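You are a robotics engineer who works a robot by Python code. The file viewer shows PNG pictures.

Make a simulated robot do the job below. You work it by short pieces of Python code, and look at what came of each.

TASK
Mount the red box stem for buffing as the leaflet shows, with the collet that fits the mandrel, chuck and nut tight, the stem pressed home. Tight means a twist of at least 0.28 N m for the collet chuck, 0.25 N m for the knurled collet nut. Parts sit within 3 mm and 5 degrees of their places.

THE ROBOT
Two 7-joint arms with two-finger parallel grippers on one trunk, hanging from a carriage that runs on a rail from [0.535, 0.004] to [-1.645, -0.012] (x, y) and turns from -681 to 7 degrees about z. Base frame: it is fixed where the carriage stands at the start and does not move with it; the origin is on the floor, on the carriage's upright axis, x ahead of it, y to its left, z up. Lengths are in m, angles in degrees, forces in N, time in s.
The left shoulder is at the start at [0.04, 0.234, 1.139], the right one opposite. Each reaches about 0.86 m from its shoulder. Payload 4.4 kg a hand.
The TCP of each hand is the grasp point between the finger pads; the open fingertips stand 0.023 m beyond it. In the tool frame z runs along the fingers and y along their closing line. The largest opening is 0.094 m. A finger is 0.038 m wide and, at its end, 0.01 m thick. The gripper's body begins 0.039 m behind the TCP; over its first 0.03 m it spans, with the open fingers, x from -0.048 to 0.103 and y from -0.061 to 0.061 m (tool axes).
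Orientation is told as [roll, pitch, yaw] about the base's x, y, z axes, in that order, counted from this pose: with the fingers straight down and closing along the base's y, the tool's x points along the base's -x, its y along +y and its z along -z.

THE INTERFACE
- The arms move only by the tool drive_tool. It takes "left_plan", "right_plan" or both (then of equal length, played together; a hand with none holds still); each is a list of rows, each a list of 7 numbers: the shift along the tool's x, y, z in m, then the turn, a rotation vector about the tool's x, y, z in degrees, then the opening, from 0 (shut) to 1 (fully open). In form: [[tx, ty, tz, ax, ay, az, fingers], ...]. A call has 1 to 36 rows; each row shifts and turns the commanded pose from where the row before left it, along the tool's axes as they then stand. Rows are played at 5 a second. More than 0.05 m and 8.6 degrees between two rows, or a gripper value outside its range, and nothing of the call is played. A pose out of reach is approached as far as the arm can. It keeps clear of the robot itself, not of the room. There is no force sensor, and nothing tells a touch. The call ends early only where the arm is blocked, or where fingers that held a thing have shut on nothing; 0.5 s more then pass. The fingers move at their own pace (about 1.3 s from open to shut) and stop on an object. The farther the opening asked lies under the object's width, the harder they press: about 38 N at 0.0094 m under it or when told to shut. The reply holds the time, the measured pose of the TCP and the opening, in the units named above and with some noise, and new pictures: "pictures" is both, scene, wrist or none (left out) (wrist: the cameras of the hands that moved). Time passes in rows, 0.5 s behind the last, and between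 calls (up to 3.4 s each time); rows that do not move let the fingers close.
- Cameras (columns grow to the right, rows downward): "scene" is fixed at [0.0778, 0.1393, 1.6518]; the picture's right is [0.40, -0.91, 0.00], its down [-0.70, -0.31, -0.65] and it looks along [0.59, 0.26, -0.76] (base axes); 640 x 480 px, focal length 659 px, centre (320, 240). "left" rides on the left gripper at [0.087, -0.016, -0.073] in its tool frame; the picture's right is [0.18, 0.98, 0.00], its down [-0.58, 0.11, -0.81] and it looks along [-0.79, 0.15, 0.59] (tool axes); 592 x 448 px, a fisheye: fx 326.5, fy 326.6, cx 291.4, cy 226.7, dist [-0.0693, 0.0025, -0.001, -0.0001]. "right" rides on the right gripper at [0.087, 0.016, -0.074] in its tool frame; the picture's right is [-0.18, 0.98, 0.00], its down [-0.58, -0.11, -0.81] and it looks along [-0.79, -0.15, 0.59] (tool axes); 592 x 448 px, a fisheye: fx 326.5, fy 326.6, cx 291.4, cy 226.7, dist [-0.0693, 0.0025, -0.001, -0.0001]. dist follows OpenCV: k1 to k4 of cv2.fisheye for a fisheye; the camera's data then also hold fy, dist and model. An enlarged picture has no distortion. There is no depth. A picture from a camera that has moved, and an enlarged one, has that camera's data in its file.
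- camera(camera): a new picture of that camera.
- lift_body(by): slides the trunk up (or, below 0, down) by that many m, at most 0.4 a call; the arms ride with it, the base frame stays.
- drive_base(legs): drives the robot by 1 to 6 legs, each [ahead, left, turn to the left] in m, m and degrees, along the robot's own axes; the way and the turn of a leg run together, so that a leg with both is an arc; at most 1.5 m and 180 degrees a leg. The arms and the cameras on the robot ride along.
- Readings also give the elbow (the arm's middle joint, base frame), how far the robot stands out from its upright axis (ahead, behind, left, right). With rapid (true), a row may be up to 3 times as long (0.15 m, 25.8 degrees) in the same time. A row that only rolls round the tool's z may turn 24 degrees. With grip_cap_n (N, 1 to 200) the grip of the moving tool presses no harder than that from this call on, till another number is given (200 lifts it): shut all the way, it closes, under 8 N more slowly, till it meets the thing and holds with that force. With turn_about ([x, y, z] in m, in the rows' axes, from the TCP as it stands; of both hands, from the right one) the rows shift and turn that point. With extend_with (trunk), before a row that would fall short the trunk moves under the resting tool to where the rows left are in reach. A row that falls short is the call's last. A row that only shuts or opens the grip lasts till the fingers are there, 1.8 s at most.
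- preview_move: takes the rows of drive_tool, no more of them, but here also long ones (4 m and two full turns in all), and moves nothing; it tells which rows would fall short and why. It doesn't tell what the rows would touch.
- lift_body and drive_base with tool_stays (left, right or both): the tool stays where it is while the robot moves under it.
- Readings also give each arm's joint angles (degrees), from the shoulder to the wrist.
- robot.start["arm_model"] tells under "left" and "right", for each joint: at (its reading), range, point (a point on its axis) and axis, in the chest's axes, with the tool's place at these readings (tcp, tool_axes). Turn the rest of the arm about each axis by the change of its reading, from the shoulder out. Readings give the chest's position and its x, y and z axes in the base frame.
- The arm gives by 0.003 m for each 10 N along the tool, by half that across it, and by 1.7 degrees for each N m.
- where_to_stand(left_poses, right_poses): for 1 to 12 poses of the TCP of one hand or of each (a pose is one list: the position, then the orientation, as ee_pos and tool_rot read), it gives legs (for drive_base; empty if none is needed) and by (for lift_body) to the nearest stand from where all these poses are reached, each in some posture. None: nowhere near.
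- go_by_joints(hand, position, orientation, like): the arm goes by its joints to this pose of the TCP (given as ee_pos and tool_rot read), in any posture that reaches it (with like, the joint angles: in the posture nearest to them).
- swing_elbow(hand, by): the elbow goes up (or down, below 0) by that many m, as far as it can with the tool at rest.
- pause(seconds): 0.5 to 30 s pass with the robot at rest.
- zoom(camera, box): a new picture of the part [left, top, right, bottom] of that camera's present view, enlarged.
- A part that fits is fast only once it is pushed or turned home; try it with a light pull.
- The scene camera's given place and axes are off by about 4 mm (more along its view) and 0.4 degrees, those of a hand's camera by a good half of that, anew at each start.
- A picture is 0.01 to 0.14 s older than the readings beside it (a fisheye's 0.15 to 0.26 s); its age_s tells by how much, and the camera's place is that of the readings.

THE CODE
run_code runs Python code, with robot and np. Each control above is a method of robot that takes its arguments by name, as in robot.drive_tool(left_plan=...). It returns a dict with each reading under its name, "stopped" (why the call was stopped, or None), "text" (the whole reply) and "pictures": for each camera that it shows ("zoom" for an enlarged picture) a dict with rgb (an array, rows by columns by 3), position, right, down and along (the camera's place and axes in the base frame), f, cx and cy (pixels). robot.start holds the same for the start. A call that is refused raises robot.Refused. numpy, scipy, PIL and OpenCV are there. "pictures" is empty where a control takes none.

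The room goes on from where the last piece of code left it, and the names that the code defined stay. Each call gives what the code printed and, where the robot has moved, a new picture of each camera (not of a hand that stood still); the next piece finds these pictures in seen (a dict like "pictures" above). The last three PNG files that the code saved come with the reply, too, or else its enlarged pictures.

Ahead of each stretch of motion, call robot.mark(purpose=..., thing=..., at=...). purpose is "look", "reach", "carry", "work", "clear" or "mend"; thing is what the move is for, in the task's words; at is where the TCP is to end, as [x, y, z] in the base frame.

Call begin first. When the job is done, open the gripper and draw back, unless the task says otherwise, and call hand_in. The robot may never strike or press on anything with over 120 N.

Request:
begin()

```text
The code runs in /workdir/runs/start0.
time_s: 0.0
left_ee_pos: [0.3427, 0.5313, 1.1627]
left_tool_rot: [0.0, -0.1, 0.0]
left_grip_width: 0.094
left_joint angles: [19.3, 112.0, -6.8, 108.0, 114.0, -96.0, 14.2]
left_elbow: [0.0253, 0.583, 1.2769]
right_ee_pos: [0.614, 0.0907, 1.0612]
right_tool_rot: [0.0, 0.0, 0.0]
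right_grip_width: 0.0941
right_joint angles: [94.4, -7.5, -80.8, 47.7, -92.6, 99.3, -124.7]
right_elbow: [0.4067, -0.1546, 1.1727]
trunk travel left (down, up): [-0.516, 0.254]
robot x, y, heading: [0.0024, 0.0002, 0.0]
stands out: [0.668, 0.094, 0.658, 0.299]
chest position: [-0.0005, -0.0, 1.1381]
chest axes: [[1.0, 0.0, 0.0], [0.0, 1.0, 0.0], [0.0, 0.0, 1.0]]
at 0 s; pictures: scene, right, left
```

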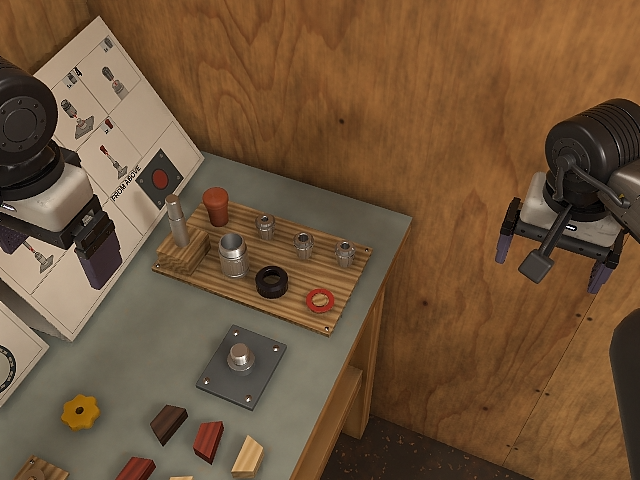

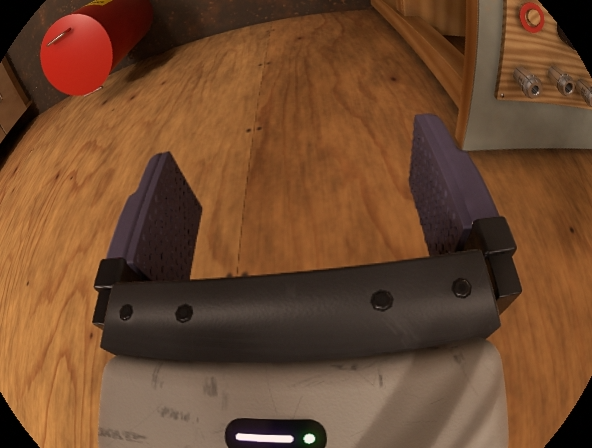

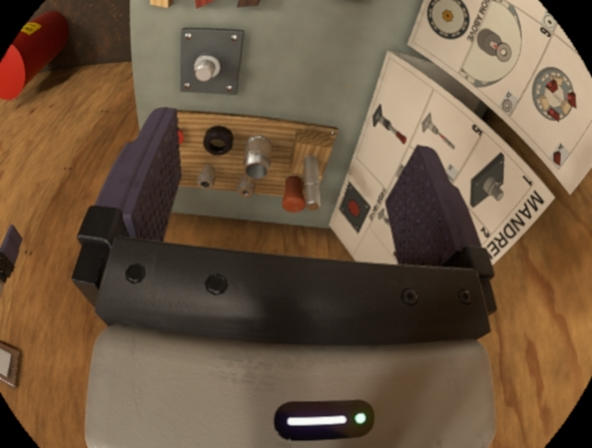

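```python
from PIL import Image
import json
def show(d,name):
    Image.fromarray(d['rgb']).save(name)
print({k:(v if k not in('pictures','text') else '...') for k,v in robot.start.items()})
for k,p in robot.start['pictures'].items(): print(k,{a:b for a,b in p.items() if a!='rgb'})
z=robot.zoom(camera='scene',box=[0,10,220,230]); show(z['pictures']['zoom'],'a.png'); print(z['pictures']['zoom']['rgb'].shape, z['text'])
z=robot.zoom(camera='left',box=[320,40,580,270]); show(z['pictures']['zoom'],'b.png')
z=robot.zoom(camera='scene',box=[140,170,380,350]); show(z['pictures']['zoom'],'c.png')
```

```text
{'stopped': None, 'text': '...', 'time_s': 0.0, 'left_ee_pos': [0.3427, 0.5313, 1.1627], 'left_tool_rot': [0.0, -0.1, 0.0], 'left_grip_width': 0.094, 'left_joint angles': [19.3, 112.0, -6.8, 108.0, 114.0, -96.0, 14.2], 'left_elbow': [0.0253, 0.583, 1.2769], 'right_ee_pos': [0.614, 0.0907, 1.0612], 'right_tool_rot': [0.0, 0.0, 0.0], 'right_grip_width': 0.0941, 'right_joint angles': [94.4, -7.5, -80.8, 47.7, -92.6, 99.3, -124.7], 'right_elbow': [0.4067, -0.1546, 1.1727], 'trunk travel left (down, up)': [-0.516, 0.254], 'robot x, y, heading': [0.0024, 0.0002, 0.0], 'stands out': [0.668, 0.094, 0.658, 0.299], 'chest position': [-0.0005, -0.0, 1.1381], 'chest axes': [[1.0, 0.0, 0.0], [0.0, 1.0, 0.0], [0.0, 0.0, 1.0]], 'pictures': '...', 'arm_model': {'left': {'at': [19.35, 111.96, -6.85, 107.95, 114.02, -96.02, 14.17], 'range': [[-66.0, 170.0], [-23.0, 147.0], [-147.0, 147.0], [2.0, 144.0], [-164.0, 164.0], [-115.0, 115.0], [-172.0, 172.0]], 'point': [[0.04, 0.1614, 0.0], [0.04, 0.2344, 0.0], [0.0261, 0.3386, 0.0397], [0.0241, 0.5831, 0.1392], [0.1302, 0.5857, 0.1627], [0.3436, 0.5318, 0.186], [0.3436, 0.5318, 0.131]], 'axis': [[0.0, -1.0, 0.0], [0.9435, 0.0, 0.3313], [0.1239, -0.9275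, -0.3528], [0.1926, 0.3712, -0.9084], [-0.9642, 0.2435, -0.1049], [-0.2449, -0.9696, 0.0], [0.0, 0.0, 1.0]], 'slides': [False, False, False, False, False, False, False], 'tcp': [0.3436, 0.5318, 0.024], 'tool_axes': [[-1.0, 0.0, 0.0], [0.0, 1.0, 0.0], [0.0, 0.0, -1.0]]}, 'right': {'at': [94.43, -7.47, -80.82, 47.69, -92.56, 99.29, -124.68], 'range': [[-66.0, 170.0], [-23.0, 147.0], [-147.0, 147.0], [2.0, 144.0], [-164.0, 164.0], [-115.0, 115.0], [-172.0, 172.0]], 'point': [[0.04, -0.1614, 0.0], [0.04, -0.2343, 0.0], [0.1511, -0.2197, 0.0086], [0.4058, -0.155, 0.0333], [0.4901, -0.0881, 0.0488], [0.6144, 0.0915, 0.0846], [0.6145, 0.0915, 0.0296]], 'axis': [[0.0, -1.0, 0.0], [0.0772, 0.0, -0.997], [0.9885, 0.1301, 0.0765], [-0.0555, -0.1582, 0.9858], [0.5616, 0.8114, 0.1618], [-0.8222, 0.5691, -0.0003], [0.0004, 0.0001, -1.0]], 'slides': [False, False, False, False, False, False, False], 'tcp': [0.6145, 0.0915, -0.0774], 'tool_axes': [[-1.0, 0.0002, -0.0004], [0.0002, 1.0, 0.0001], [0.0004, 0.0001, -1.0]]}}}
scene {'position': array([0.0778, 0.1393, 1.6518]), 'right': array([ 0.4044, -0.9146,  0.    ]), 'down': array([-0.6988, -0.309 , -0.6451]), 'along': array([ 0.59  ,  0.2609, -0.7641]), 'f': 659.4, 'cx': 320.0, 'cy': 240.0, 'age_s': 0.06}
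right {'position': array([0.5263, 0.106 , 1.1348]), 'right': array([1.859e-01, 9.826e-01, 7.000e-04]), 'down': array([ 0.5809, -0.1104,  0.8064]), 'along': array([ 0.7924, -0.1495, -0.5914]), 'f': 326.5, 'cx': 291.4, 'cy': 226.7, 'fy': 326.6, 'dist': array([-0.0693,  0.0025, -0.001 , -0.0001]), 'model': 'fisheye', 'age_s': 0.185}
left {'position': array([0.2558, 0.5157, 1.2367]), 'right': array([-0.1834,  0.983 , -0.    ]), 'down': array([0.5815, 0.1085, 0.8063]), 'along': array([ 0.7926,  0.1478, -0.5915]), 'f': 326.5, 'cx': 291.4, 'cy': 226.7, 'fy': 326.6, 'dist': array([-0.0693,  0.0025, -0.001 , -0.0001]), 'model': 'fisheye', 'age_s': 0.187}
(480, 640, 3) 2.18 times; it has an f, cx and cy of its own
at 0 s; pictures: a.png, b.png, c.png
```

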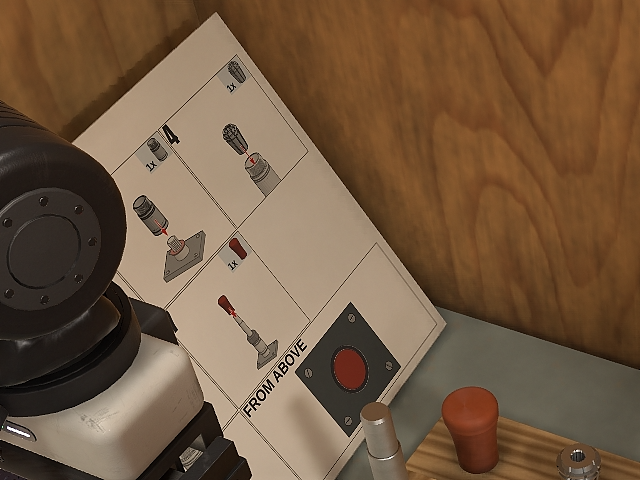

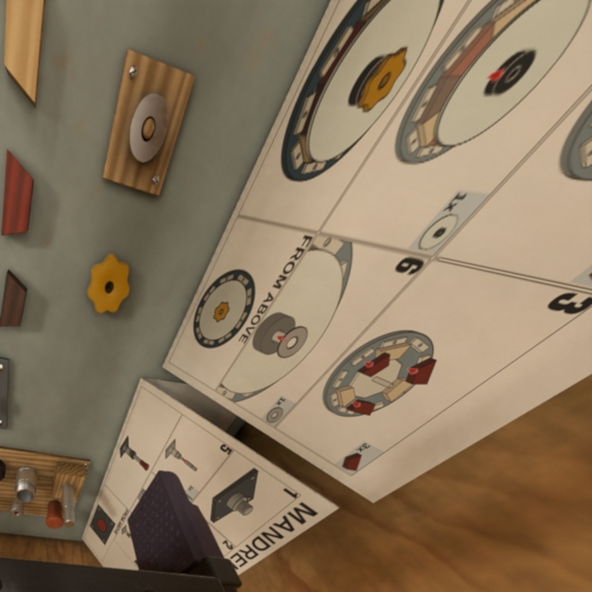

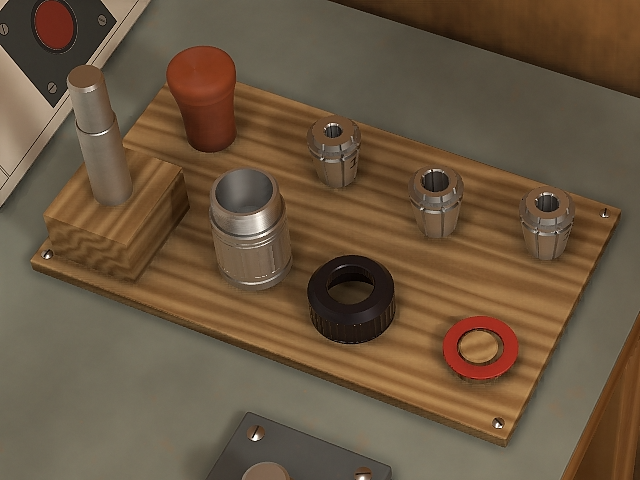

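```python
def zoom(cam,box,name):
    z=robot.zoom(camera=cam,box=box); p=z['pictures']['zoom']; show(p,name); return p
Z={}
Z['l1']=zoom('left',[420,100,560,260],'a.png')
Z['l2']=zoom('left',[330,50,490,190],'b.png')
Z['s1']=zoom('scene',[0,200,160,350],'c.png')
```

```text
at 0 s; pictures: a.png, b.png, c.png
```

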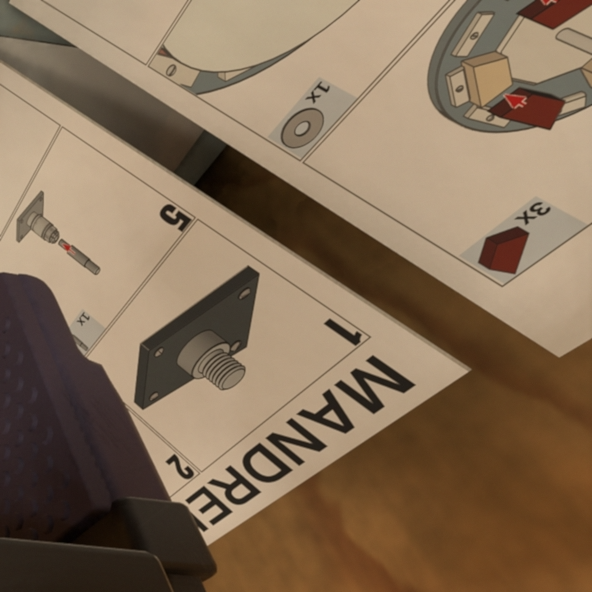

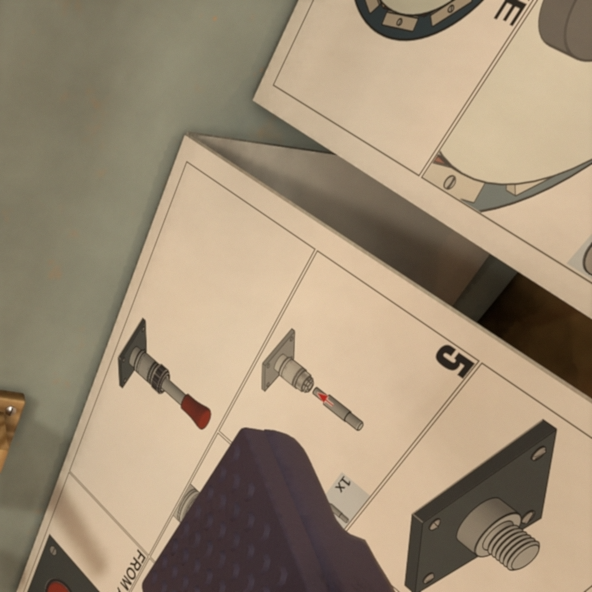

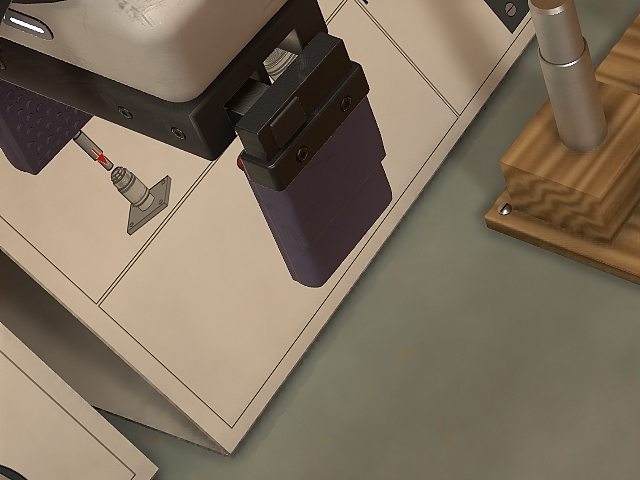

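```python
Z['s_sp']=zoom('scene',[185,315,295,415],'a.png')
Z['l_sp']=zoom('left',[170,20,256,100],'b.png')
Z['l_tr']=zoom('left',[170,100,345,220],'c.png')
for k in ['s_sp','l_sp','l_tr']: print(k,{a:b for a,b in Z[k].items() if a!='rgb'},Z[k]['rgb'].shape)
```

```text
s_sp {'position': array([0.0778, 0.1393, 1.6518]), 'right': array([ 0.4044, -0.9146,  0.    ]), 'down': array([-0.6988, -0.309 , -0.6451]), 'along': array([ 0.59  ,  0.2609, -0.7641]), 'f': 3165.1, 'cx': 704.0, 'cy': -360.0, 'age_s': 0.06} (480, 640, 3)
l_sp {'position': array([0.2558, 0.5157, 1.2367]), 'right': array([-0.1834,  0.983 , -0.    ]), 'down': array([0.5815, 0.1085, 0.8063]), 'along': array([ 0.7926,  0.1478, -0.5915]), 'f': 1438.7, 'cx': 728.7, 'cy': 1189.6, 'age_s': 0.187} (592, 592, 3)
l_tr {'position': array([0.2558, 0.5157, 1.2367]), 'right': array([-0.1834,  0.983 , -0.    ]), 'down': array([0.5815, 0.1085, 0.8063]), 'along': array([ 0.7926,  0.1478, -0.5915]), 'f': 986.7, 'cx': 417.2, 'cy': 523.7, 'age_s': 0.187} (592, 592, 3)
at 0 s; pictures: a.png, b.png, c.png
```

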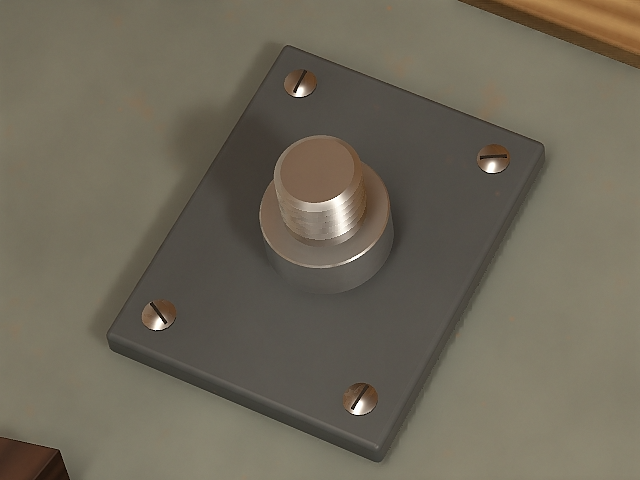

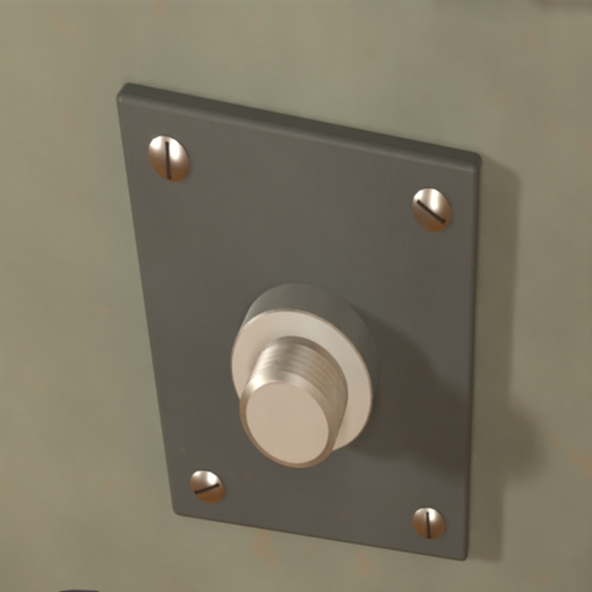

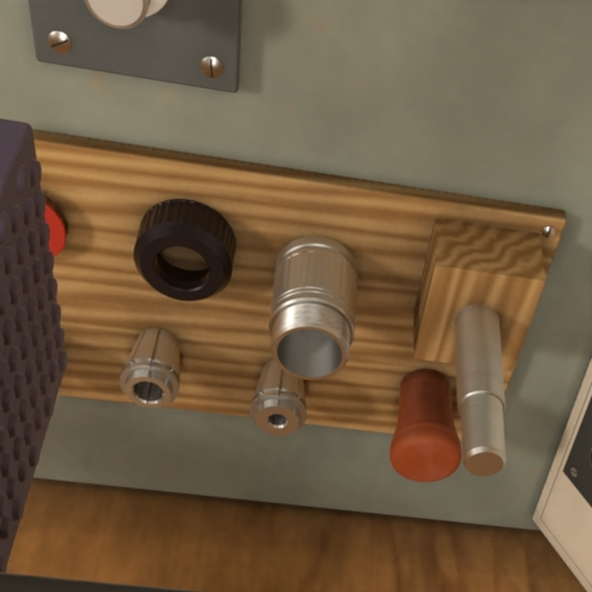

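```python
import cv2
from scipy.spatial.transform import Rotation as Rot
from scipy.optimize import least_squares
def ray(p,u,v):
    if p.get('model')=='fisheye':
        K=np.array([[p['f'],0,p['cx']],[0,p['fy'],p['cy']],[0,0,1]])
        x,y=cv2.fisheye.undistortPoints(np.array([[[u,v]]],float),K,np.array(p['dist']))[0,0]
    else:
        x=(u-p['cx'])/p['f']; y=(v-p['cy'])/p['f']
    d=x*np.array(p['right'])+y*np.array(p['down'])+np.array(p['along'])
    return np.array(p['position']),d/np.linalg.norm(d)
def proj(p,X):
    X=np.atleast_2d(np.array(X,float))-p['position']
    c=np.stack([X@p['right'],X@p['down'],X@p['along']],1)
    if p.get('model')=='fisheye':
        r=np.hypot(c[:,0],c[:,1]); th=np.arctan2(r,c[:,2]); k=p['dist']
        td=th*(1+k[0]*th**2+k[1]*th**4+k[2]*th**6+k[3]*th**8)
        return np.stack([p['cx']+p['f']*td*c[:,0]/r,p['cy']+p['fy']*td*c[:,1]/r],1)
    return np.stack([p['cx']+p['f']*c[:,0]/c[:,2],p['cy']+p['f']*c[:,1]/c[:,2]],1)
def tri(*obs):
    A=np.zeros((3,3));b=np.zeros(3);rs=[]
    for p,u,v in obs:
        o,d=ray(p,u,v);M=np.eye(3)-np.outer(d,d);A+=M;b+=M@o;rs.append((o,M))
    X=np.linalg.solve(A,b)
    return X.round(4),[round(float(np.linalg.norm(M@(X-o))),4) for o,M in rs]
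def onz(p,u,v,z):
    o,d=ray(p,u,v); return o+d*(z-o[2])/d[2]
for n,a,b in [('top',(318,169),(286,423)),('sc1',(300,83),(428,523)),('sc2',(493,158),(207,487)),('sc3',(360,398),(169,159)),('sc4',(158,314),(432,210))]:
    print(n,tri((Z['s_sp'],*a),(Z['l_sp'],*b)))
Z['s_a']=zoom('scene',[145,180,255,285],'a.png')
Z['s_b']=zoom('scene',[245,200,365,290],'b.png')
Z['r_tr']=zoom('right',[490,0,592,110],'c.png')
```

```text
top (array([0.4652, 0.4345, 0.8472]), [0.0033, 0.0033])
sc1 (array([0.5085, 0.4681, 0.8091]), [0.0034, 0.0034])
sc2 (array([0.5097, 0.4018, 0.8079]), [0.0031, 0.0031])
sc3 (array([0.4218, 0.4014, 0.8103]), [0.0027, 0.0027])
sc4 (array([0.4204, 0.4675, 0.8127]), [0.0029, 0.0029])
at 0 s; pictures: a.png, b.png, c.png
```

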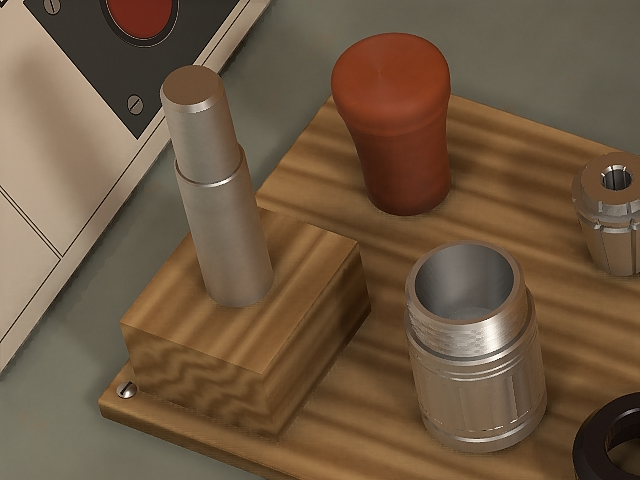

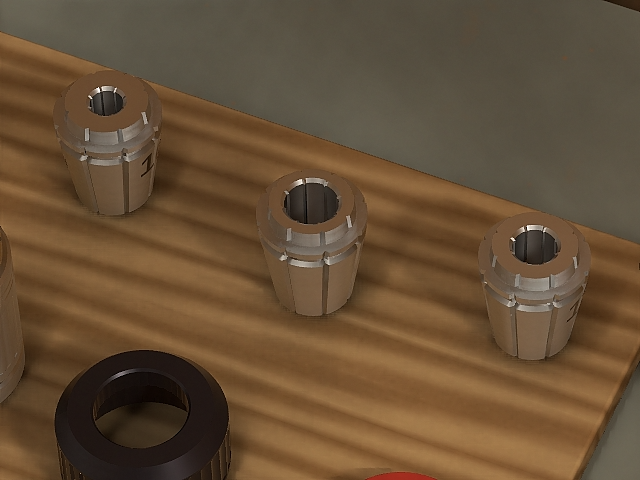

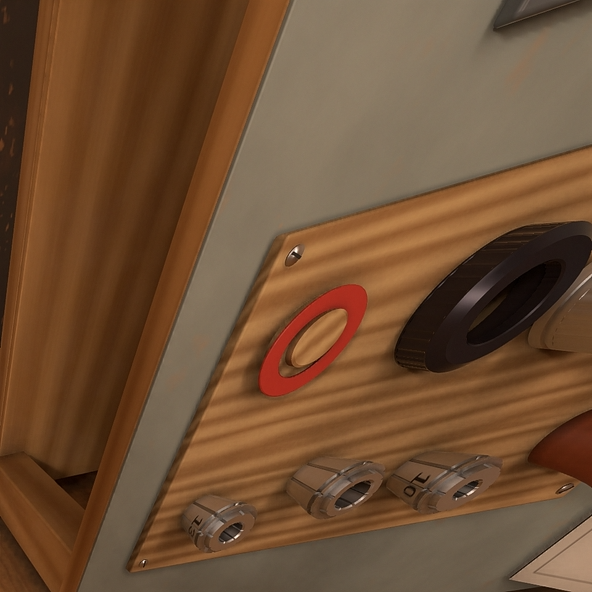

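```python
Z['s_3']=zoom('scene',[45,65,140,145],'a.png')
Z['s_5']=zoom('scene',[0,220,90,290],'b.png')
Z['l_5']=zoom('left',[410,105,470,180],'c.png')
```

```text
at 0 s; pictures: a.png, b.png, c.png
```

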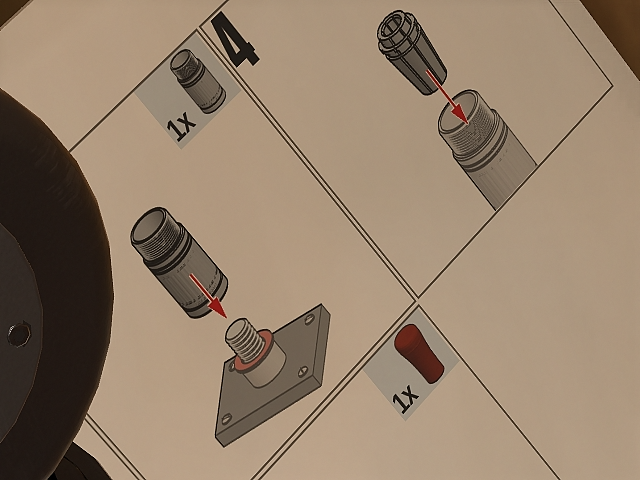

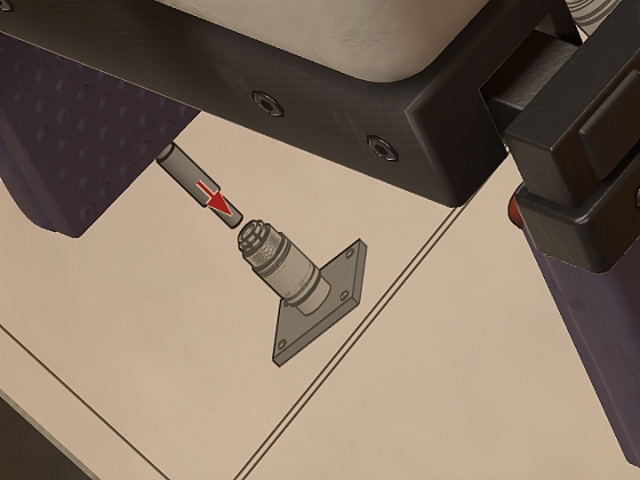

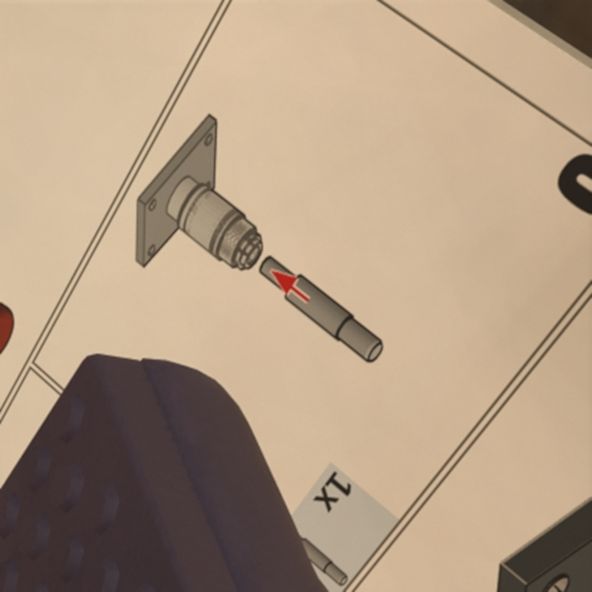

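```python
Z['s_w']=zoom('scene',[245,260,352,340],'a.png')
Z['r_w']=zoom('right',[495,0,560,50],'b.png')
Z['r_c']=zoom('right',[495,50,592,115],'c.png')
Z['s_tr']=robot.zoom(camera='scene',box=[140,170,380,350])['pictures']['zoom']
print('chuck top',tri((Z['s_a'],464,282),(Z['l_tr'],310,353)))
print('mandrel top',tri((Z['s_a'],190,85),(Z['l_tr'],484,463)))
print('stem top',tri((Z['s_a'],388,72),(Z['l_tr'],425,457)))
print('c10',tri((Z['s_b'],106,100),(Z['l_tr'],277,419),(Z['r_tr'],467,489)))
print('c16',tri((Z['s_b'],311,201),(Z['l_tr'],148,391),(Z['r_tr'],354,494)))
print('c13',tri((Z['s_b'],536,244),(Z['r_tr'],230,532)))
print('nut',tri((Z['s_b'],141,409),(Z['l_tr'],182,268),(Z['r_tr'],510,305)))
print('washer',tri((Z['s_tr'],480,347),(Z['r_tr'],314,340)))
print('screw',tri((Z['s_tr'],499,423),(Z['r_tr'],294,255)))
print('screw',tri((Z['s_tr'],605,212),(Z['r_tr'],143,563)))
print('screw',tri((Z['s_tr'],47,254),(Z['l_tr'],548,232)))
```

```text
chuck top (array([0.6201, 0.5285, 0.8678]), [0.0039, 0.0039])
mandrel top (array([0.6113, 0.6166, 0.9351]), [0.0042, 0.0042])
stem top (array([0.7036, 0.606 , 0.8574]), [0.0048, 0.0048])
c10 (array([0.6957, 0.5136, 0.8479]), [0.0063, 0.0034, 0.0031])
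c16 (array([0.6847, 0.4398, 0.8479]), [0.006, 0.003, 0.0031])
c13 (array([0.6935, 0.3683, 0.8546]), [0.0042, 0.0042])
nut (array([0.6054, 0.457 , 0.8325]), [0.0053, 0.0027, 0.0028])
washer (array([0.6012, 0.3701, 0.8282]), [0.0033, 0.0033])
screw (array([0.5666, 0.3431, 0.8169]), [0.0025, 0.0025])
screw (array([0.7299, 0.3443, 0.8169]), [0.0041, 0.0041])
screw (array([0.5713, 0.6459, 0.8045]), [0.0042, 0.0042])
at 0 s; pictures: a.png, b.png, c.png
```

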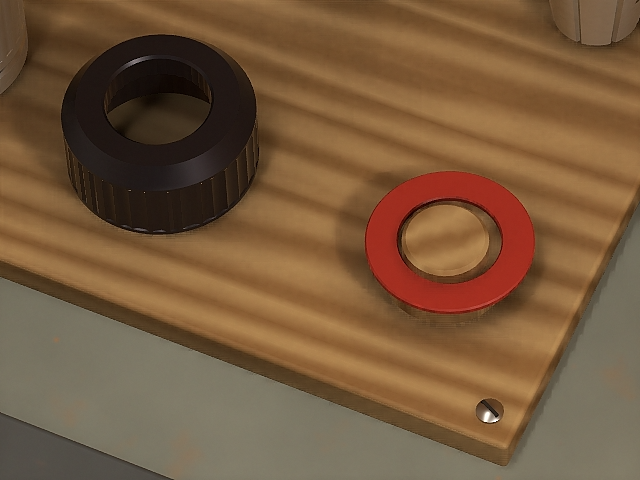

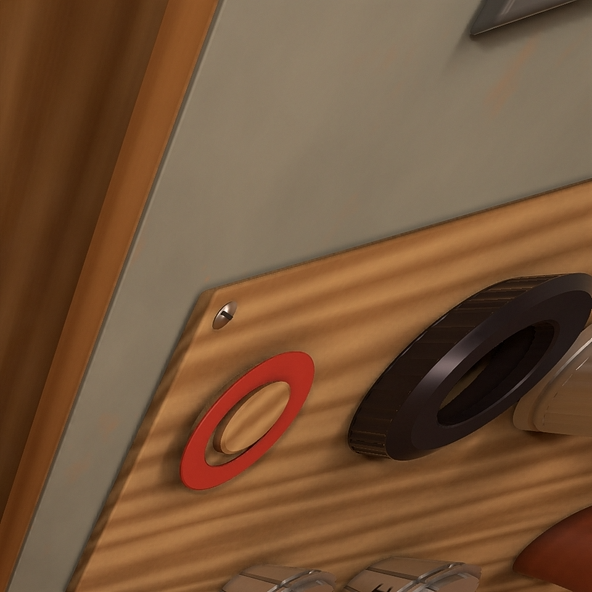

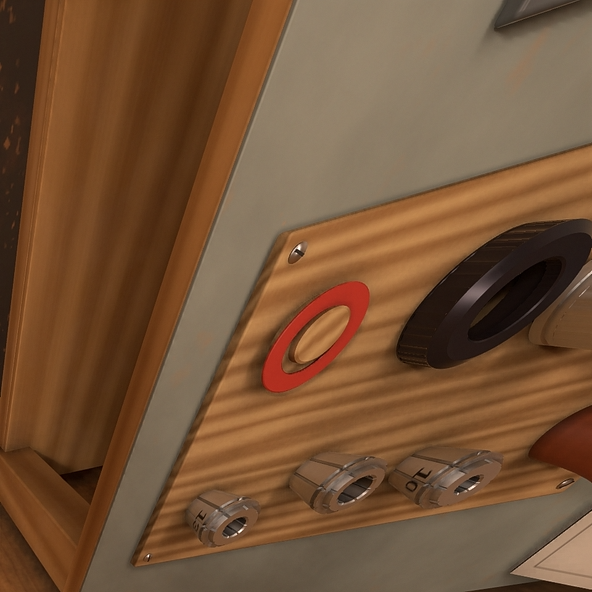

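```python
R0=np.diag([-1.,1,-1])
def Rm(rpy): return Rot.from_euler('xyz',rpy,degrees=True).as_matrix()@R0
def rpy_of(R): return Rot.from_matrix(R@R0).as_euler('xyz',degrees=True)
S={'p':np.array([0.3427,0.5313,1.1627]),'rpy':np.array([0.,0,0]),'g':1.0}
LOG=[]
def rows_for(poses):
    p=S['p'].copy();R=Rm(S['rpy']);rows=[]
    for q,rpy,g in poses:
        Rn=Rm(rpy)
        rows.append([*map(float,R.T@(np.array(q)-p)),*map(float,Rot.from_matrix(R.T@Rn).as_rotvec(degrees=True)),float(g)])
        p=np.array(q,float);R=Rn
    return rows
def rep(r):
    print('t',r['time_s'],'pos',r['left_ee_pos'],'rot',r['left_tool_rot'],'w',r['left_grip_width'],'| d mm',((np.array(r['left_ee_pos'])-S['p'])*1000).round(1),'cmd rpy',S['rpy'].round(2),'J',r['left_joint angles'],'stop',r['stopped'])
def play(poses,**kw):
    rows=rows_for(poses)
    r=robot.drive_tool(left_plan=rows,**kw)
    S['p']=np.array(poses[-1][0],float);S['rpy']=np.array(poses[-1][1],float);S['g']=poses[-1][2]
    LOG.append((dict(p=S['p'].copy(),rpy=S['rpy'].copy(),g=S['g']),{k:v for k,v in r.items() if k!='pictures'}))
    rep(r); return r
def line(q,rpy=None,g=None,n=None,start=None,ease=True):
    p0,r0,g0=start if start is not None else (S['p'],S['rpy'],S['g'])
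    p0=np.array(p0,float);r0=np.array(r0,float)
    q=np.array(q,float);rpy=r0 if rpy is None else np.array(rpy,float);g=g0 if g is None else g
    if n is None: n=max(2,int(np.ceil(max(np.linalg.norm(q-p0)/0.022,np.abs(rpy-r0).max()/5))))
    t=np.arange(1,n+1)/n
    s=(0.5-0.5*np.cos(np.pi*t)) if ease else t
    return [(p0+(q-p0)*a,r0+(rpy-r0)*a,g) for a in s]
robot.mark(purpose='reach',thing='red washer',at=[0.601,0.37,0.842])
r=play(line([0.46,0.458,1.04],g=1.0))
print(r['text'])
```

```text
t 2.2 pos [0.4627, 0.4585, 1.0407] rot [0.0, 0.0, 0.0] w 0.094 | d mm [2.7 0.5 0.7] cmd rpy [0. 0. 0.] J [-28.9, 121.4, 17.1, 104.0, 114.2, -69.9, 22.3] stop None
time_s: 2.2
left_ee_pos: [0.4627, 0.4585, 1.0407]
left_tool_rot: [0.0, 0.0, 0.0]
left_grip_width: 0.094
left_joint angles: [-28.9, 121.4, 17.1, 104.0, 114.2, -69.9, 22.3]
left_elbow: [0.1628, 0.5497, 1.3025]
right_ee_pos: [0.6139, 0.0908, 1.0611]
right_tool_rot: [0.0, 0.0, 0.0]
right_grip_width: 0.0941
right_joint angles: [94.4, -7.5, -80.8, 47.7, -92.6, 99.3, -124.7]
right_elbow: [0.4067, -0.1546, 1.1727]
left joints allow a turn about the tool's z of: [200.0, -170.0]
trunk travel left (down, up): [-0.516, 0.254]
robot x, y, heading: [0.0024, 0.0002, 0.0]
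stands out: [0.668, 0.094, 0.63, 0.299]
chest position: [-0.0005, -0.0, 1.1381]
chest axes: [[1.0, 0.0, 0.0], [0.0, 1.0, 0.0], [0.0, 0.0, 1.0]]
at 2 s; pictures: scene, left
```

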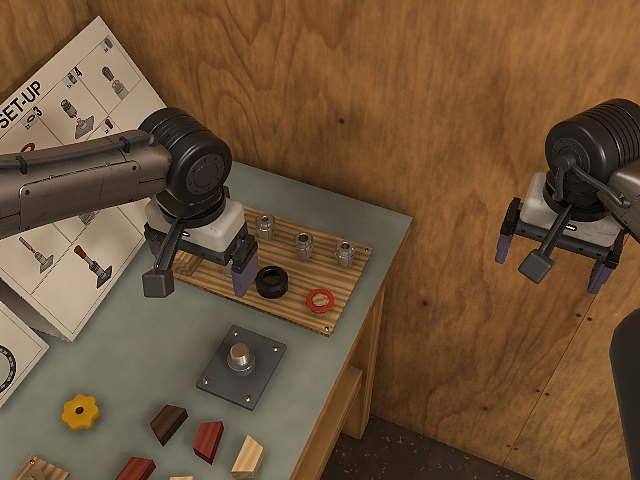

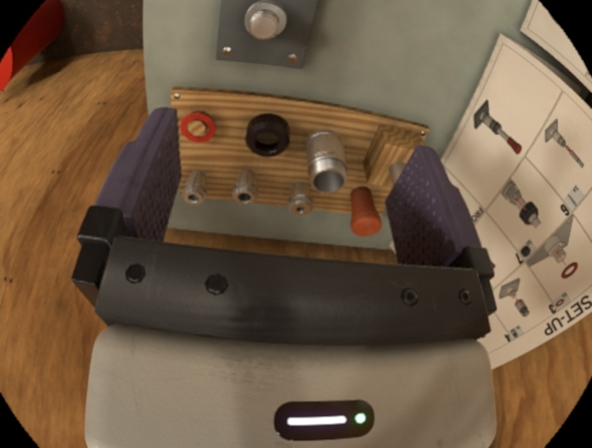

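```python
Z['l1_full']=seen['left']
Z['l1_lf']=zoom('left',[480,160,592,340],'a.png')
Z['l1_5']=zoom('left',[535,105,592,180],'b.png')
Z['s_5b']=zoom('scene',[10,215,117,295],'c.png')
```

```text
at 2 s; pictures: a.png, b.png, c.png
```

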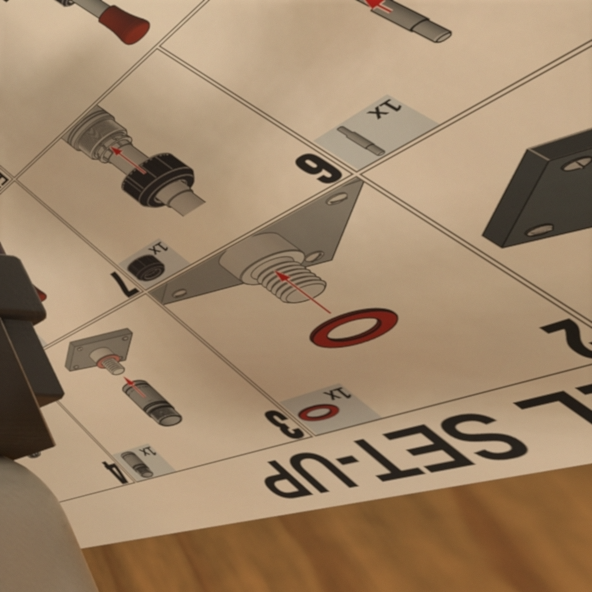

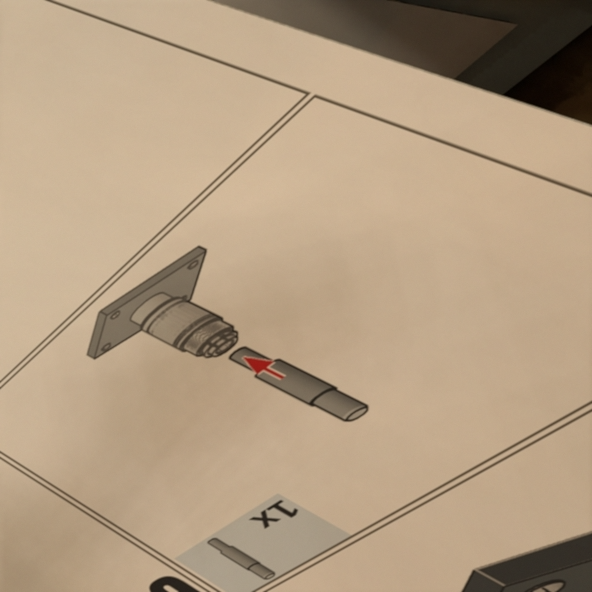

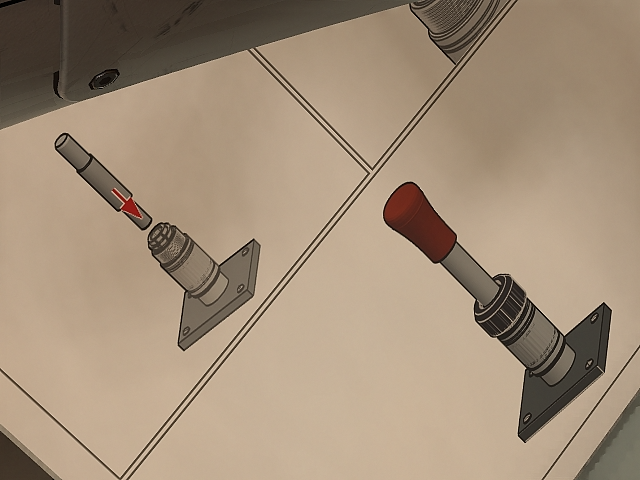

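```python
Z['l1_sp']=zoom('left',[205,0,325,75],'a.png')
Z['l1_w']=zoom('left',[160,80,300,215],'b.png')
Z['l1_c']=zoom('left',[280,100,440,245],'c.png')
for k in ['l1_full','l1_lf','l1_sp','l1_w','l1_c']: print(k,{a:b for a,b in Z[k].items() if a!='rgb'},Z[k]['rgb'].shape)
```

```text
l1_full {'position': array([0.3744, 0.4415, 1.1139]), 'right': array([-1.855e-01,  9.827e-01,  8.000e-04]), 'down': array([0.5829, 0.1093, 0.8052]), 'along': array([ 0.7911,  0.1498, -0.593 ]), 'f': 326.5, 'cx': 291.4, 'cy': 226.7, 'fy': 326.6, 'dist': array([-0.0693,  0.0025, -0.001 , -0.0001]), 'model': 'fisheye', 'age_s': 0.175} (448, 592, 3)
l1_lf {'position': array([0.3744, 0.4415, 1.1139]), 'right': array([-1.855e-01,  9.827e-01,  8.000e-04]), 'down': array([0.5829, 0.1093, 0.8052]), 'along': array([ 0.7911,  0.1498, -0.593 ]), 'f': 580.4, 'cx': -391.2, 'cy': 211.4, 'age_s': 0.175} (592, 592, 3)
l1_sp {'position': array([0.3744, 0.4415, 1.1139]), 'right': array([-1.855e-01,  9.827e-01,  8.000e-04]), 'down': array([0.5829, 0.1093, 0.8052]), 'along': array([ 0.7911,  0.1498, -0.593 ]), 'f': 1234.9, 'cx': 430.2, 'cy': 1176.1, 'age_s': 0.175} (592, 592, 3)
l1_w {'position': array([0.3744, 0.4415, 1.1139]), 'right': array([-1.855e-01,  9.827e-01,  8.000e-04]), 'down': array([0.5829, 0.1093, 0.8052]), 'along': array([ 0.7911,  0.1498, -0.593 ]), 'f': 1173.6, 'cx': 558.3, 'cy': 628.3, 'age_s': 0.175} (592, 592, 3)
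l1_c {'position': array([0.3744, 0.4415, 1.1139]), 'right': array([-1.855e-01,  9.827e-01,  8.000e-04]), 'down': array([0.5829, 0.1093, 0.8052]), 'along': array([ 0.7911,  0.1498, -0.593 ]), 'f': 1032.8, 'cx': 38.1, 'cy': 500.2, 'age_s': 0.175} (592, 592, 3)
at 2 s; pictures: a.png, b.png, c.png
```

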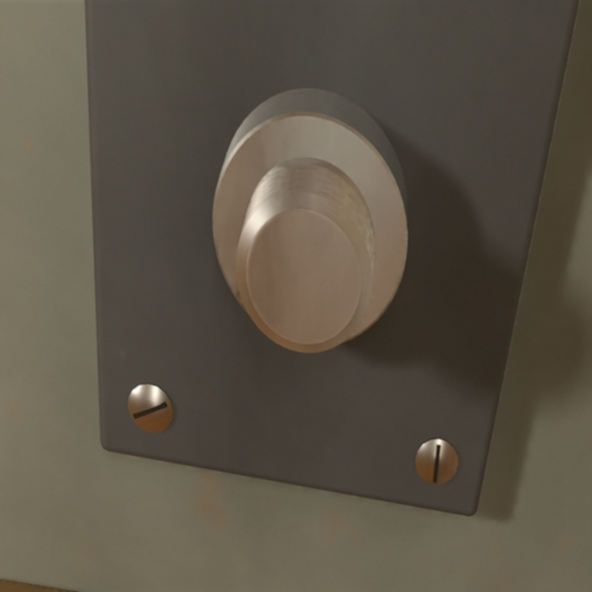

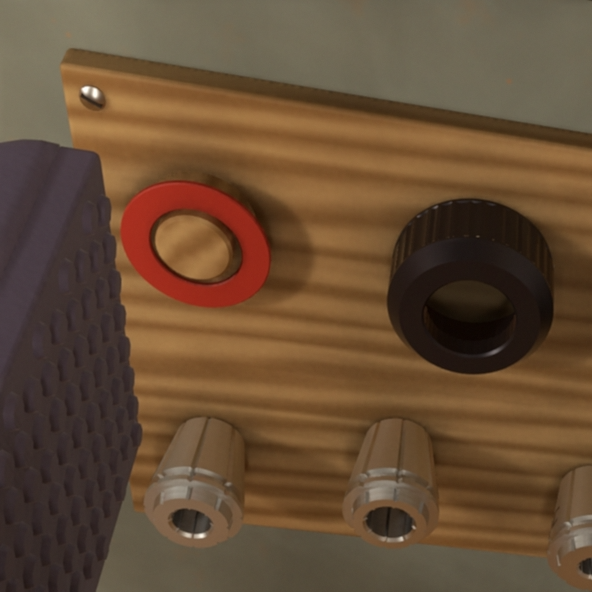

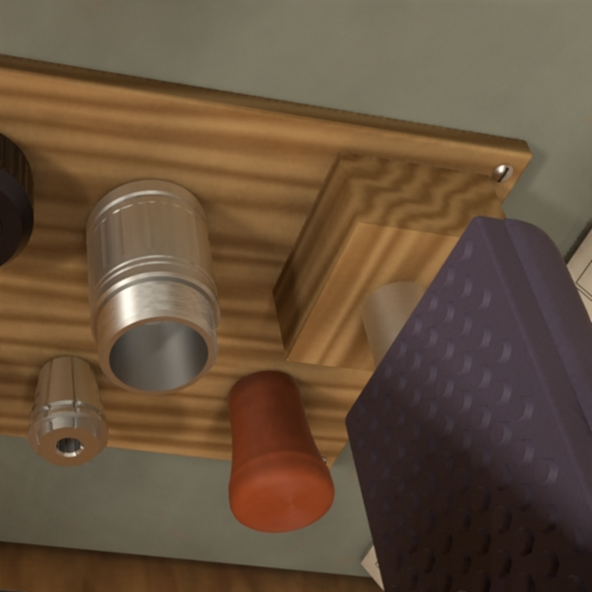

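```python
def crop(p,box,s,name=None,grid=0):
    im=p['rgb'] if isinstance(p,dict) else p
    c=cv2.resize(im[box[1]:box[3],box[0]:box[2]],None,fx=s,fy=s,interpolation=cv2.INTER_CUBIC)
    if name: Image.fromarray(c).save(name)
    return c
crop(Z['s_5b'],[40,120,200,280],5,'a.png')
crop(Z['l_5'],[240,230,400,380],5,'b.png')
crop(Z['l1_5'],[215,320,385,440],5,'c.png')
# body diameter from scene zoom
p=Z['s_a'];X=np.array([0.6113,0.6166,0.90]);dep=(X-p['position'])@p['along'];print(p['f'],dep,dep/p['f']*1000)
```

```text
3014.4 1.01374295 0.3363000763004246
at 2 s; pictures: a.png, b.png, c.png
```

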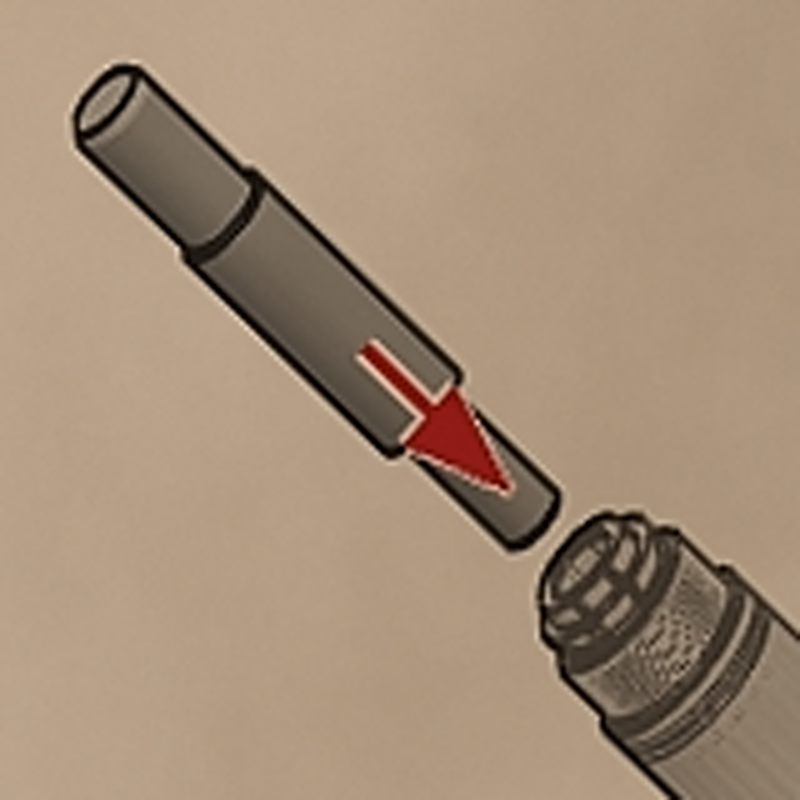

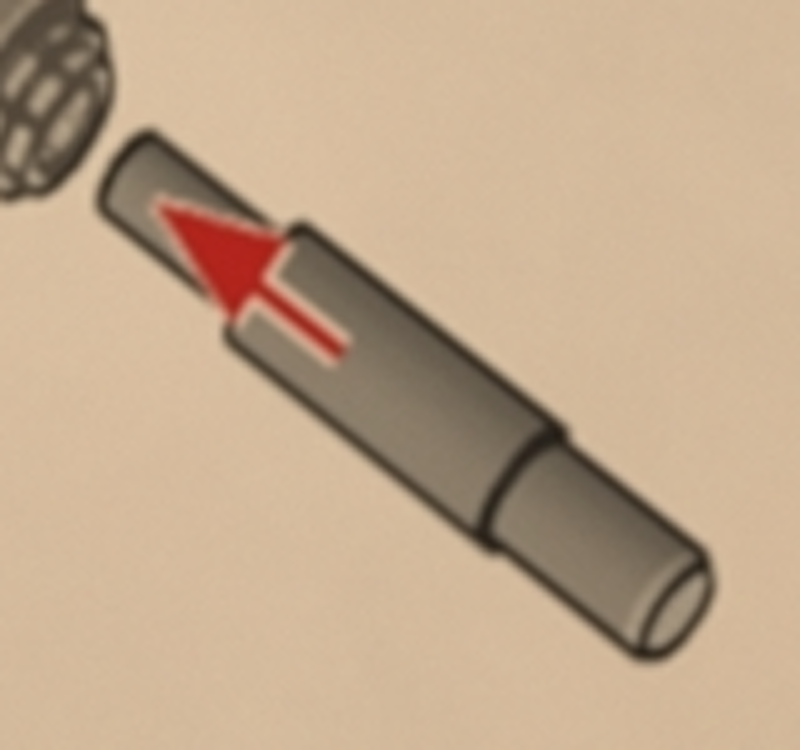

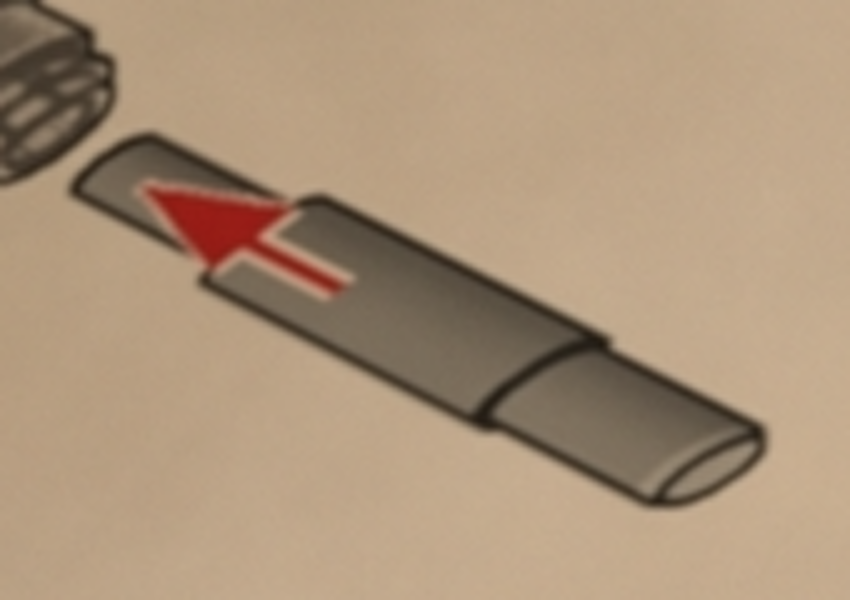

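```python
for i in range(3):
    r=robot.camera(camera='left'); p=r['pictures']['left']; print(list(r.keys()),p['position'],p['right'],p['down'],p['along'])
print(r['text'])
r=robot.preview_move(left_plan=[[0,0,0,0,0,0,1]]);print(r['text'])
Z['f_L']=zoom('left',[70,95,200,260],'a.png')
Z['f_R']=zoom('left',[370,135,505,290],'b.png')
```

```text
['stopped', 'text', 'taken', 'pictures'] [0.3744 0.4415 1.1139] [-1.855e-01  9.827e-01  8.000e-04] [0.5829 0.1093 0.8052] [ 0.7911  0.1498 -0.593 ]
['stopped', 'text', 'taken', 'pictures'] [0.3744 0.4415 1.1139] [-1.855e-01  9.827e-01  8.000e-04] [0.5829 0.1093 0.8052] [ 0.7911  0.1498 -0.593 ]
['stopped', 'text', 'taken', 'pictures'] [0.3744 0.4415 1.1139] [-1.855e-01  9.827e-01  8.000e-04] [0.5829 0.1093 0.8052] [ 0.7911  0.1498 -0.593 ]
taken
every row is in reach
at 2 s; pictures: scene, a.png, b.png
```

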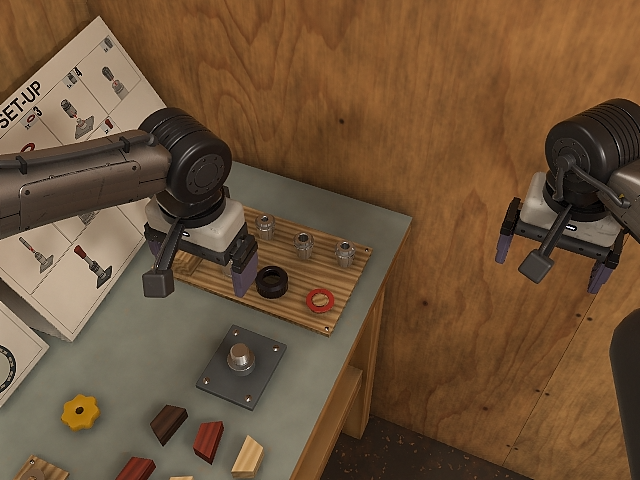

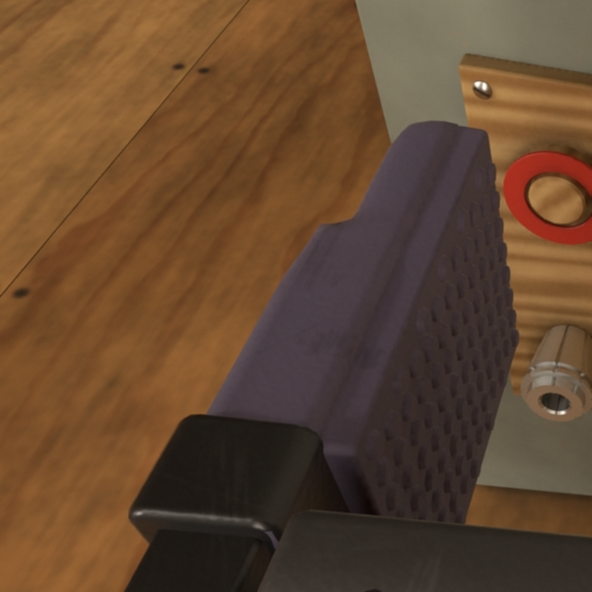

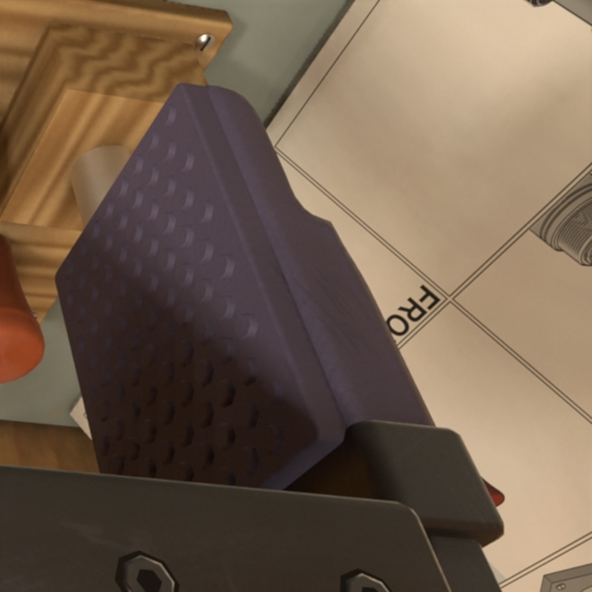

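```python
def camR(p):
    M=np.stack([p['right'],p['down'],p['along']],1);U,_,V=np.linalg.svd(M);return U@V
def corr(p,e):
    # e: 3 shift (camera axes), 3 rotvec (camera axes, rad)
    R=camR(p);q=dict(p);q['position']=p['position']+R@e[:3];R2=R@Rot.from_rotvec(e[3:6]).as_matrix()
    q['right'],q['down'],q['along']=R2[:,0],R2[:,1],R2[:,2];return q
OBS=[]
def ob(view,**k):
    for n,uv in k.items(): OBS.append((view,n,np.array(uv,float)))
ob('s_sp',top=(318,169),sc1=(300,83),sc2=(493,158),sc3=(360,398),sc4=(158,314))
ob('l_sp',top=(286,423),sc1=(428,523),sc2=(207,487),sc3=(169,159),sc4=(432,210))
ob('l1_sp',top=(303.5,276.5),sc1=(437,462),sc2=(150.5,409))
ob('s_a',chuck=(464,282),man=(190,85),c10=(616,178),t3=(126,389))
ob('s_b',c10=(106,100),c16=(311,201),c13=(536,244))
ob('s_w',wash=(450,239),nut=(158,99),t1=(489,410),peg=(445,240))
ob('l_tr',chuck=(310,353),man=(484,463),c10=(277,419),c16=(148,391),nut=(182,269),t3=(548,232))
ob('r_tr',c10=(467,489),c16=(354,494),c13=(230,532),nut=(510,305),wash=(314,340),t1=(294,255),t2=(143,563))
ob('s_tr',t2=(605,212))
ob('l1_w',wash=(195.5,244.5),peg=(192,247),t1=(92,97.5),nut=(469,318),c13=(190,523.5),c16=(390,523))
ob('l1_c',chuck=(158,355),c10=(69,447),t3=(503,174))
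def camof(v): return 'scene' if v[0]=='s' else 'right' if v[0]=='r' else 'left'
E={}
def bundle(verbose=True,level=(('sc1','sc2','sc3','sc4'),('t1','t2','t3'),('c10','c13','c16'))):
    names=sorted({n for _,n,_ in OBS});cams=['scene','left','right']
    stations=sorted({tuple(Z[v]['position']) for v,_,_ in OBS if camof(v)=='left'})
    X0=[tri(*[(Z[v],*uv) for v,m,uv in OBS if m==n])[0] for n in names]
    x0=np.concatenate([np.zeros(18),np.ravel(X0),np.zeros(6*len(stations))])
    sig={'scene':[.004,.004,.008]+[np.radians(.4)]*3,'left':[.002,.002,.003]+[np.radians(.25)]*3,'right':[.002,.002,.003]+[np.radians(.25)]*3}
    k0=18+3*len(names)
    def f(x):
        res=[];P=x[18:k0].reshape(-1,3);cache={}
        for v,n,uv in OBS:
            if v not in cache:
                i=cams.index(camof(v));e=x[6*i:6*i+6].copy()
                if i==1: j=stations.index(tuple(Z[v]['position']));e=e+x[k0+6*j:k0+6*j+6]
                cache[v]=corr(Z[v],e)
            res+=list((proj(cache[v],P[names.index(n)])[0]-uv)/1.0)
        for i,c in enumerate(cams): res+=list(x[6*i:6*i+6]/sig[c])
        res+=list((x[k0:].reshape(-1,6)/([.0003]*3+[np.radians(.04)]*3)).ravel())
        for g in level:
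            zz=np.array([P[names.index(n),2] for n in g]);res+=list((zz-zz.mean())/0.0002)
        return np.array(res)
    s=least_squares(f,x0,x_scale=0.001,loss='soft_l1',f_scale=2)
    C=np.sqrt(np.diag(np.linalg.inv(s.jac.T@s.jac)))
    for i,c in enumerate(cams):
        E[c]=s.x[6*i:6*i+6]; print(c,(E[c][:3]*1000).round(1),np.degrees(E[c][3:]).round(2),'+-',(C[6*i:6*i+3]*1000).round(1),np.degrees(C[6*i+3:6*i+6]).round(2))
    P={n:s.x[18+3*i:21+3*i] for i,n in enumerate(names)}
    if verbose:
        for i,n in enumerate(names): print(n,P[n].round(4),(C[18+3*i:21+3*i]*1000).round(1))
    rr=s.fun[:2*len(OBS)].reshape(-1,2);print('rms',np.sqrt((rr**2).mean()),[(v,n,r.round(1)) for (v,n,_),r in zip(OBS,rr) if np.abs(r).max()>2])
    return P
P=bundle()
```

```text
scene [-1.   5.3  9.6] [-0.14 -0.18 -0.29] +- [2.8 3.2 3.1] [0.19 0.16 0.16]
left [-0.4  0.8 -1.2] [ 0.06 -0.04  0.09] +- [1.6 1.7 2.2] [0.15 0.13 0.16]
right [0.5 0.3 0.4] [-0.01  0.07 -0.05] +- [1.7 1.7 2.3] [0.21 0.19 0.19]
c10 [0.6922 0.5134 0.8473] [2.5 1.9 2.4]
c13 [0.6938 0.3727 0.8473] [2.4 1.7 2.4]
c16 [0.6815 0.4399 0.8473] [2.4 1.8 2.4]
chuck [0.6104 0.5262 0.8724] [2.5 1.9 2.5]
man [0.5976 0.6107 0.9431] [2.5 2.1 2.5]
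nut [0.6029 0.457  0.8316] [2.3 1.8 2.4]
peg [0.5991 0.3748 0.8225] [2.3 1.7 2.5]
sc1 [0.5047 0.4674 0.8086] [2.2 1.8 2.5]
sc2 [0.5055 0.4014 0.8086] [2.2 1.7 2.5]
sc3 [0.4191 0.4008 0.8086] [2.1 1.7 2.5]
sc4 [0.4185 0.467  0.8086] [2.1 1.8 2.5]
t1 [0.5662 0.3478 0.8079] [2.2 1.7 2.4]
t2 [0.7313 0.3492 0.8079] [2.6 1.8 2.4]
t3 [0.5639 0.6428 0.8079] [2.5 2.2 2.4]
top [0.4616 0.4339 0.8465] [2.1 1.7 2.5]
wash [0.6011 0.3748 0.8195] [2.2 1.7 2.4]
rms 0.5076785922810171 [('s_w', 'wash', array([-2. ,  1.4]))]
at 2 s; pictures: none, as the robot has not moved
```

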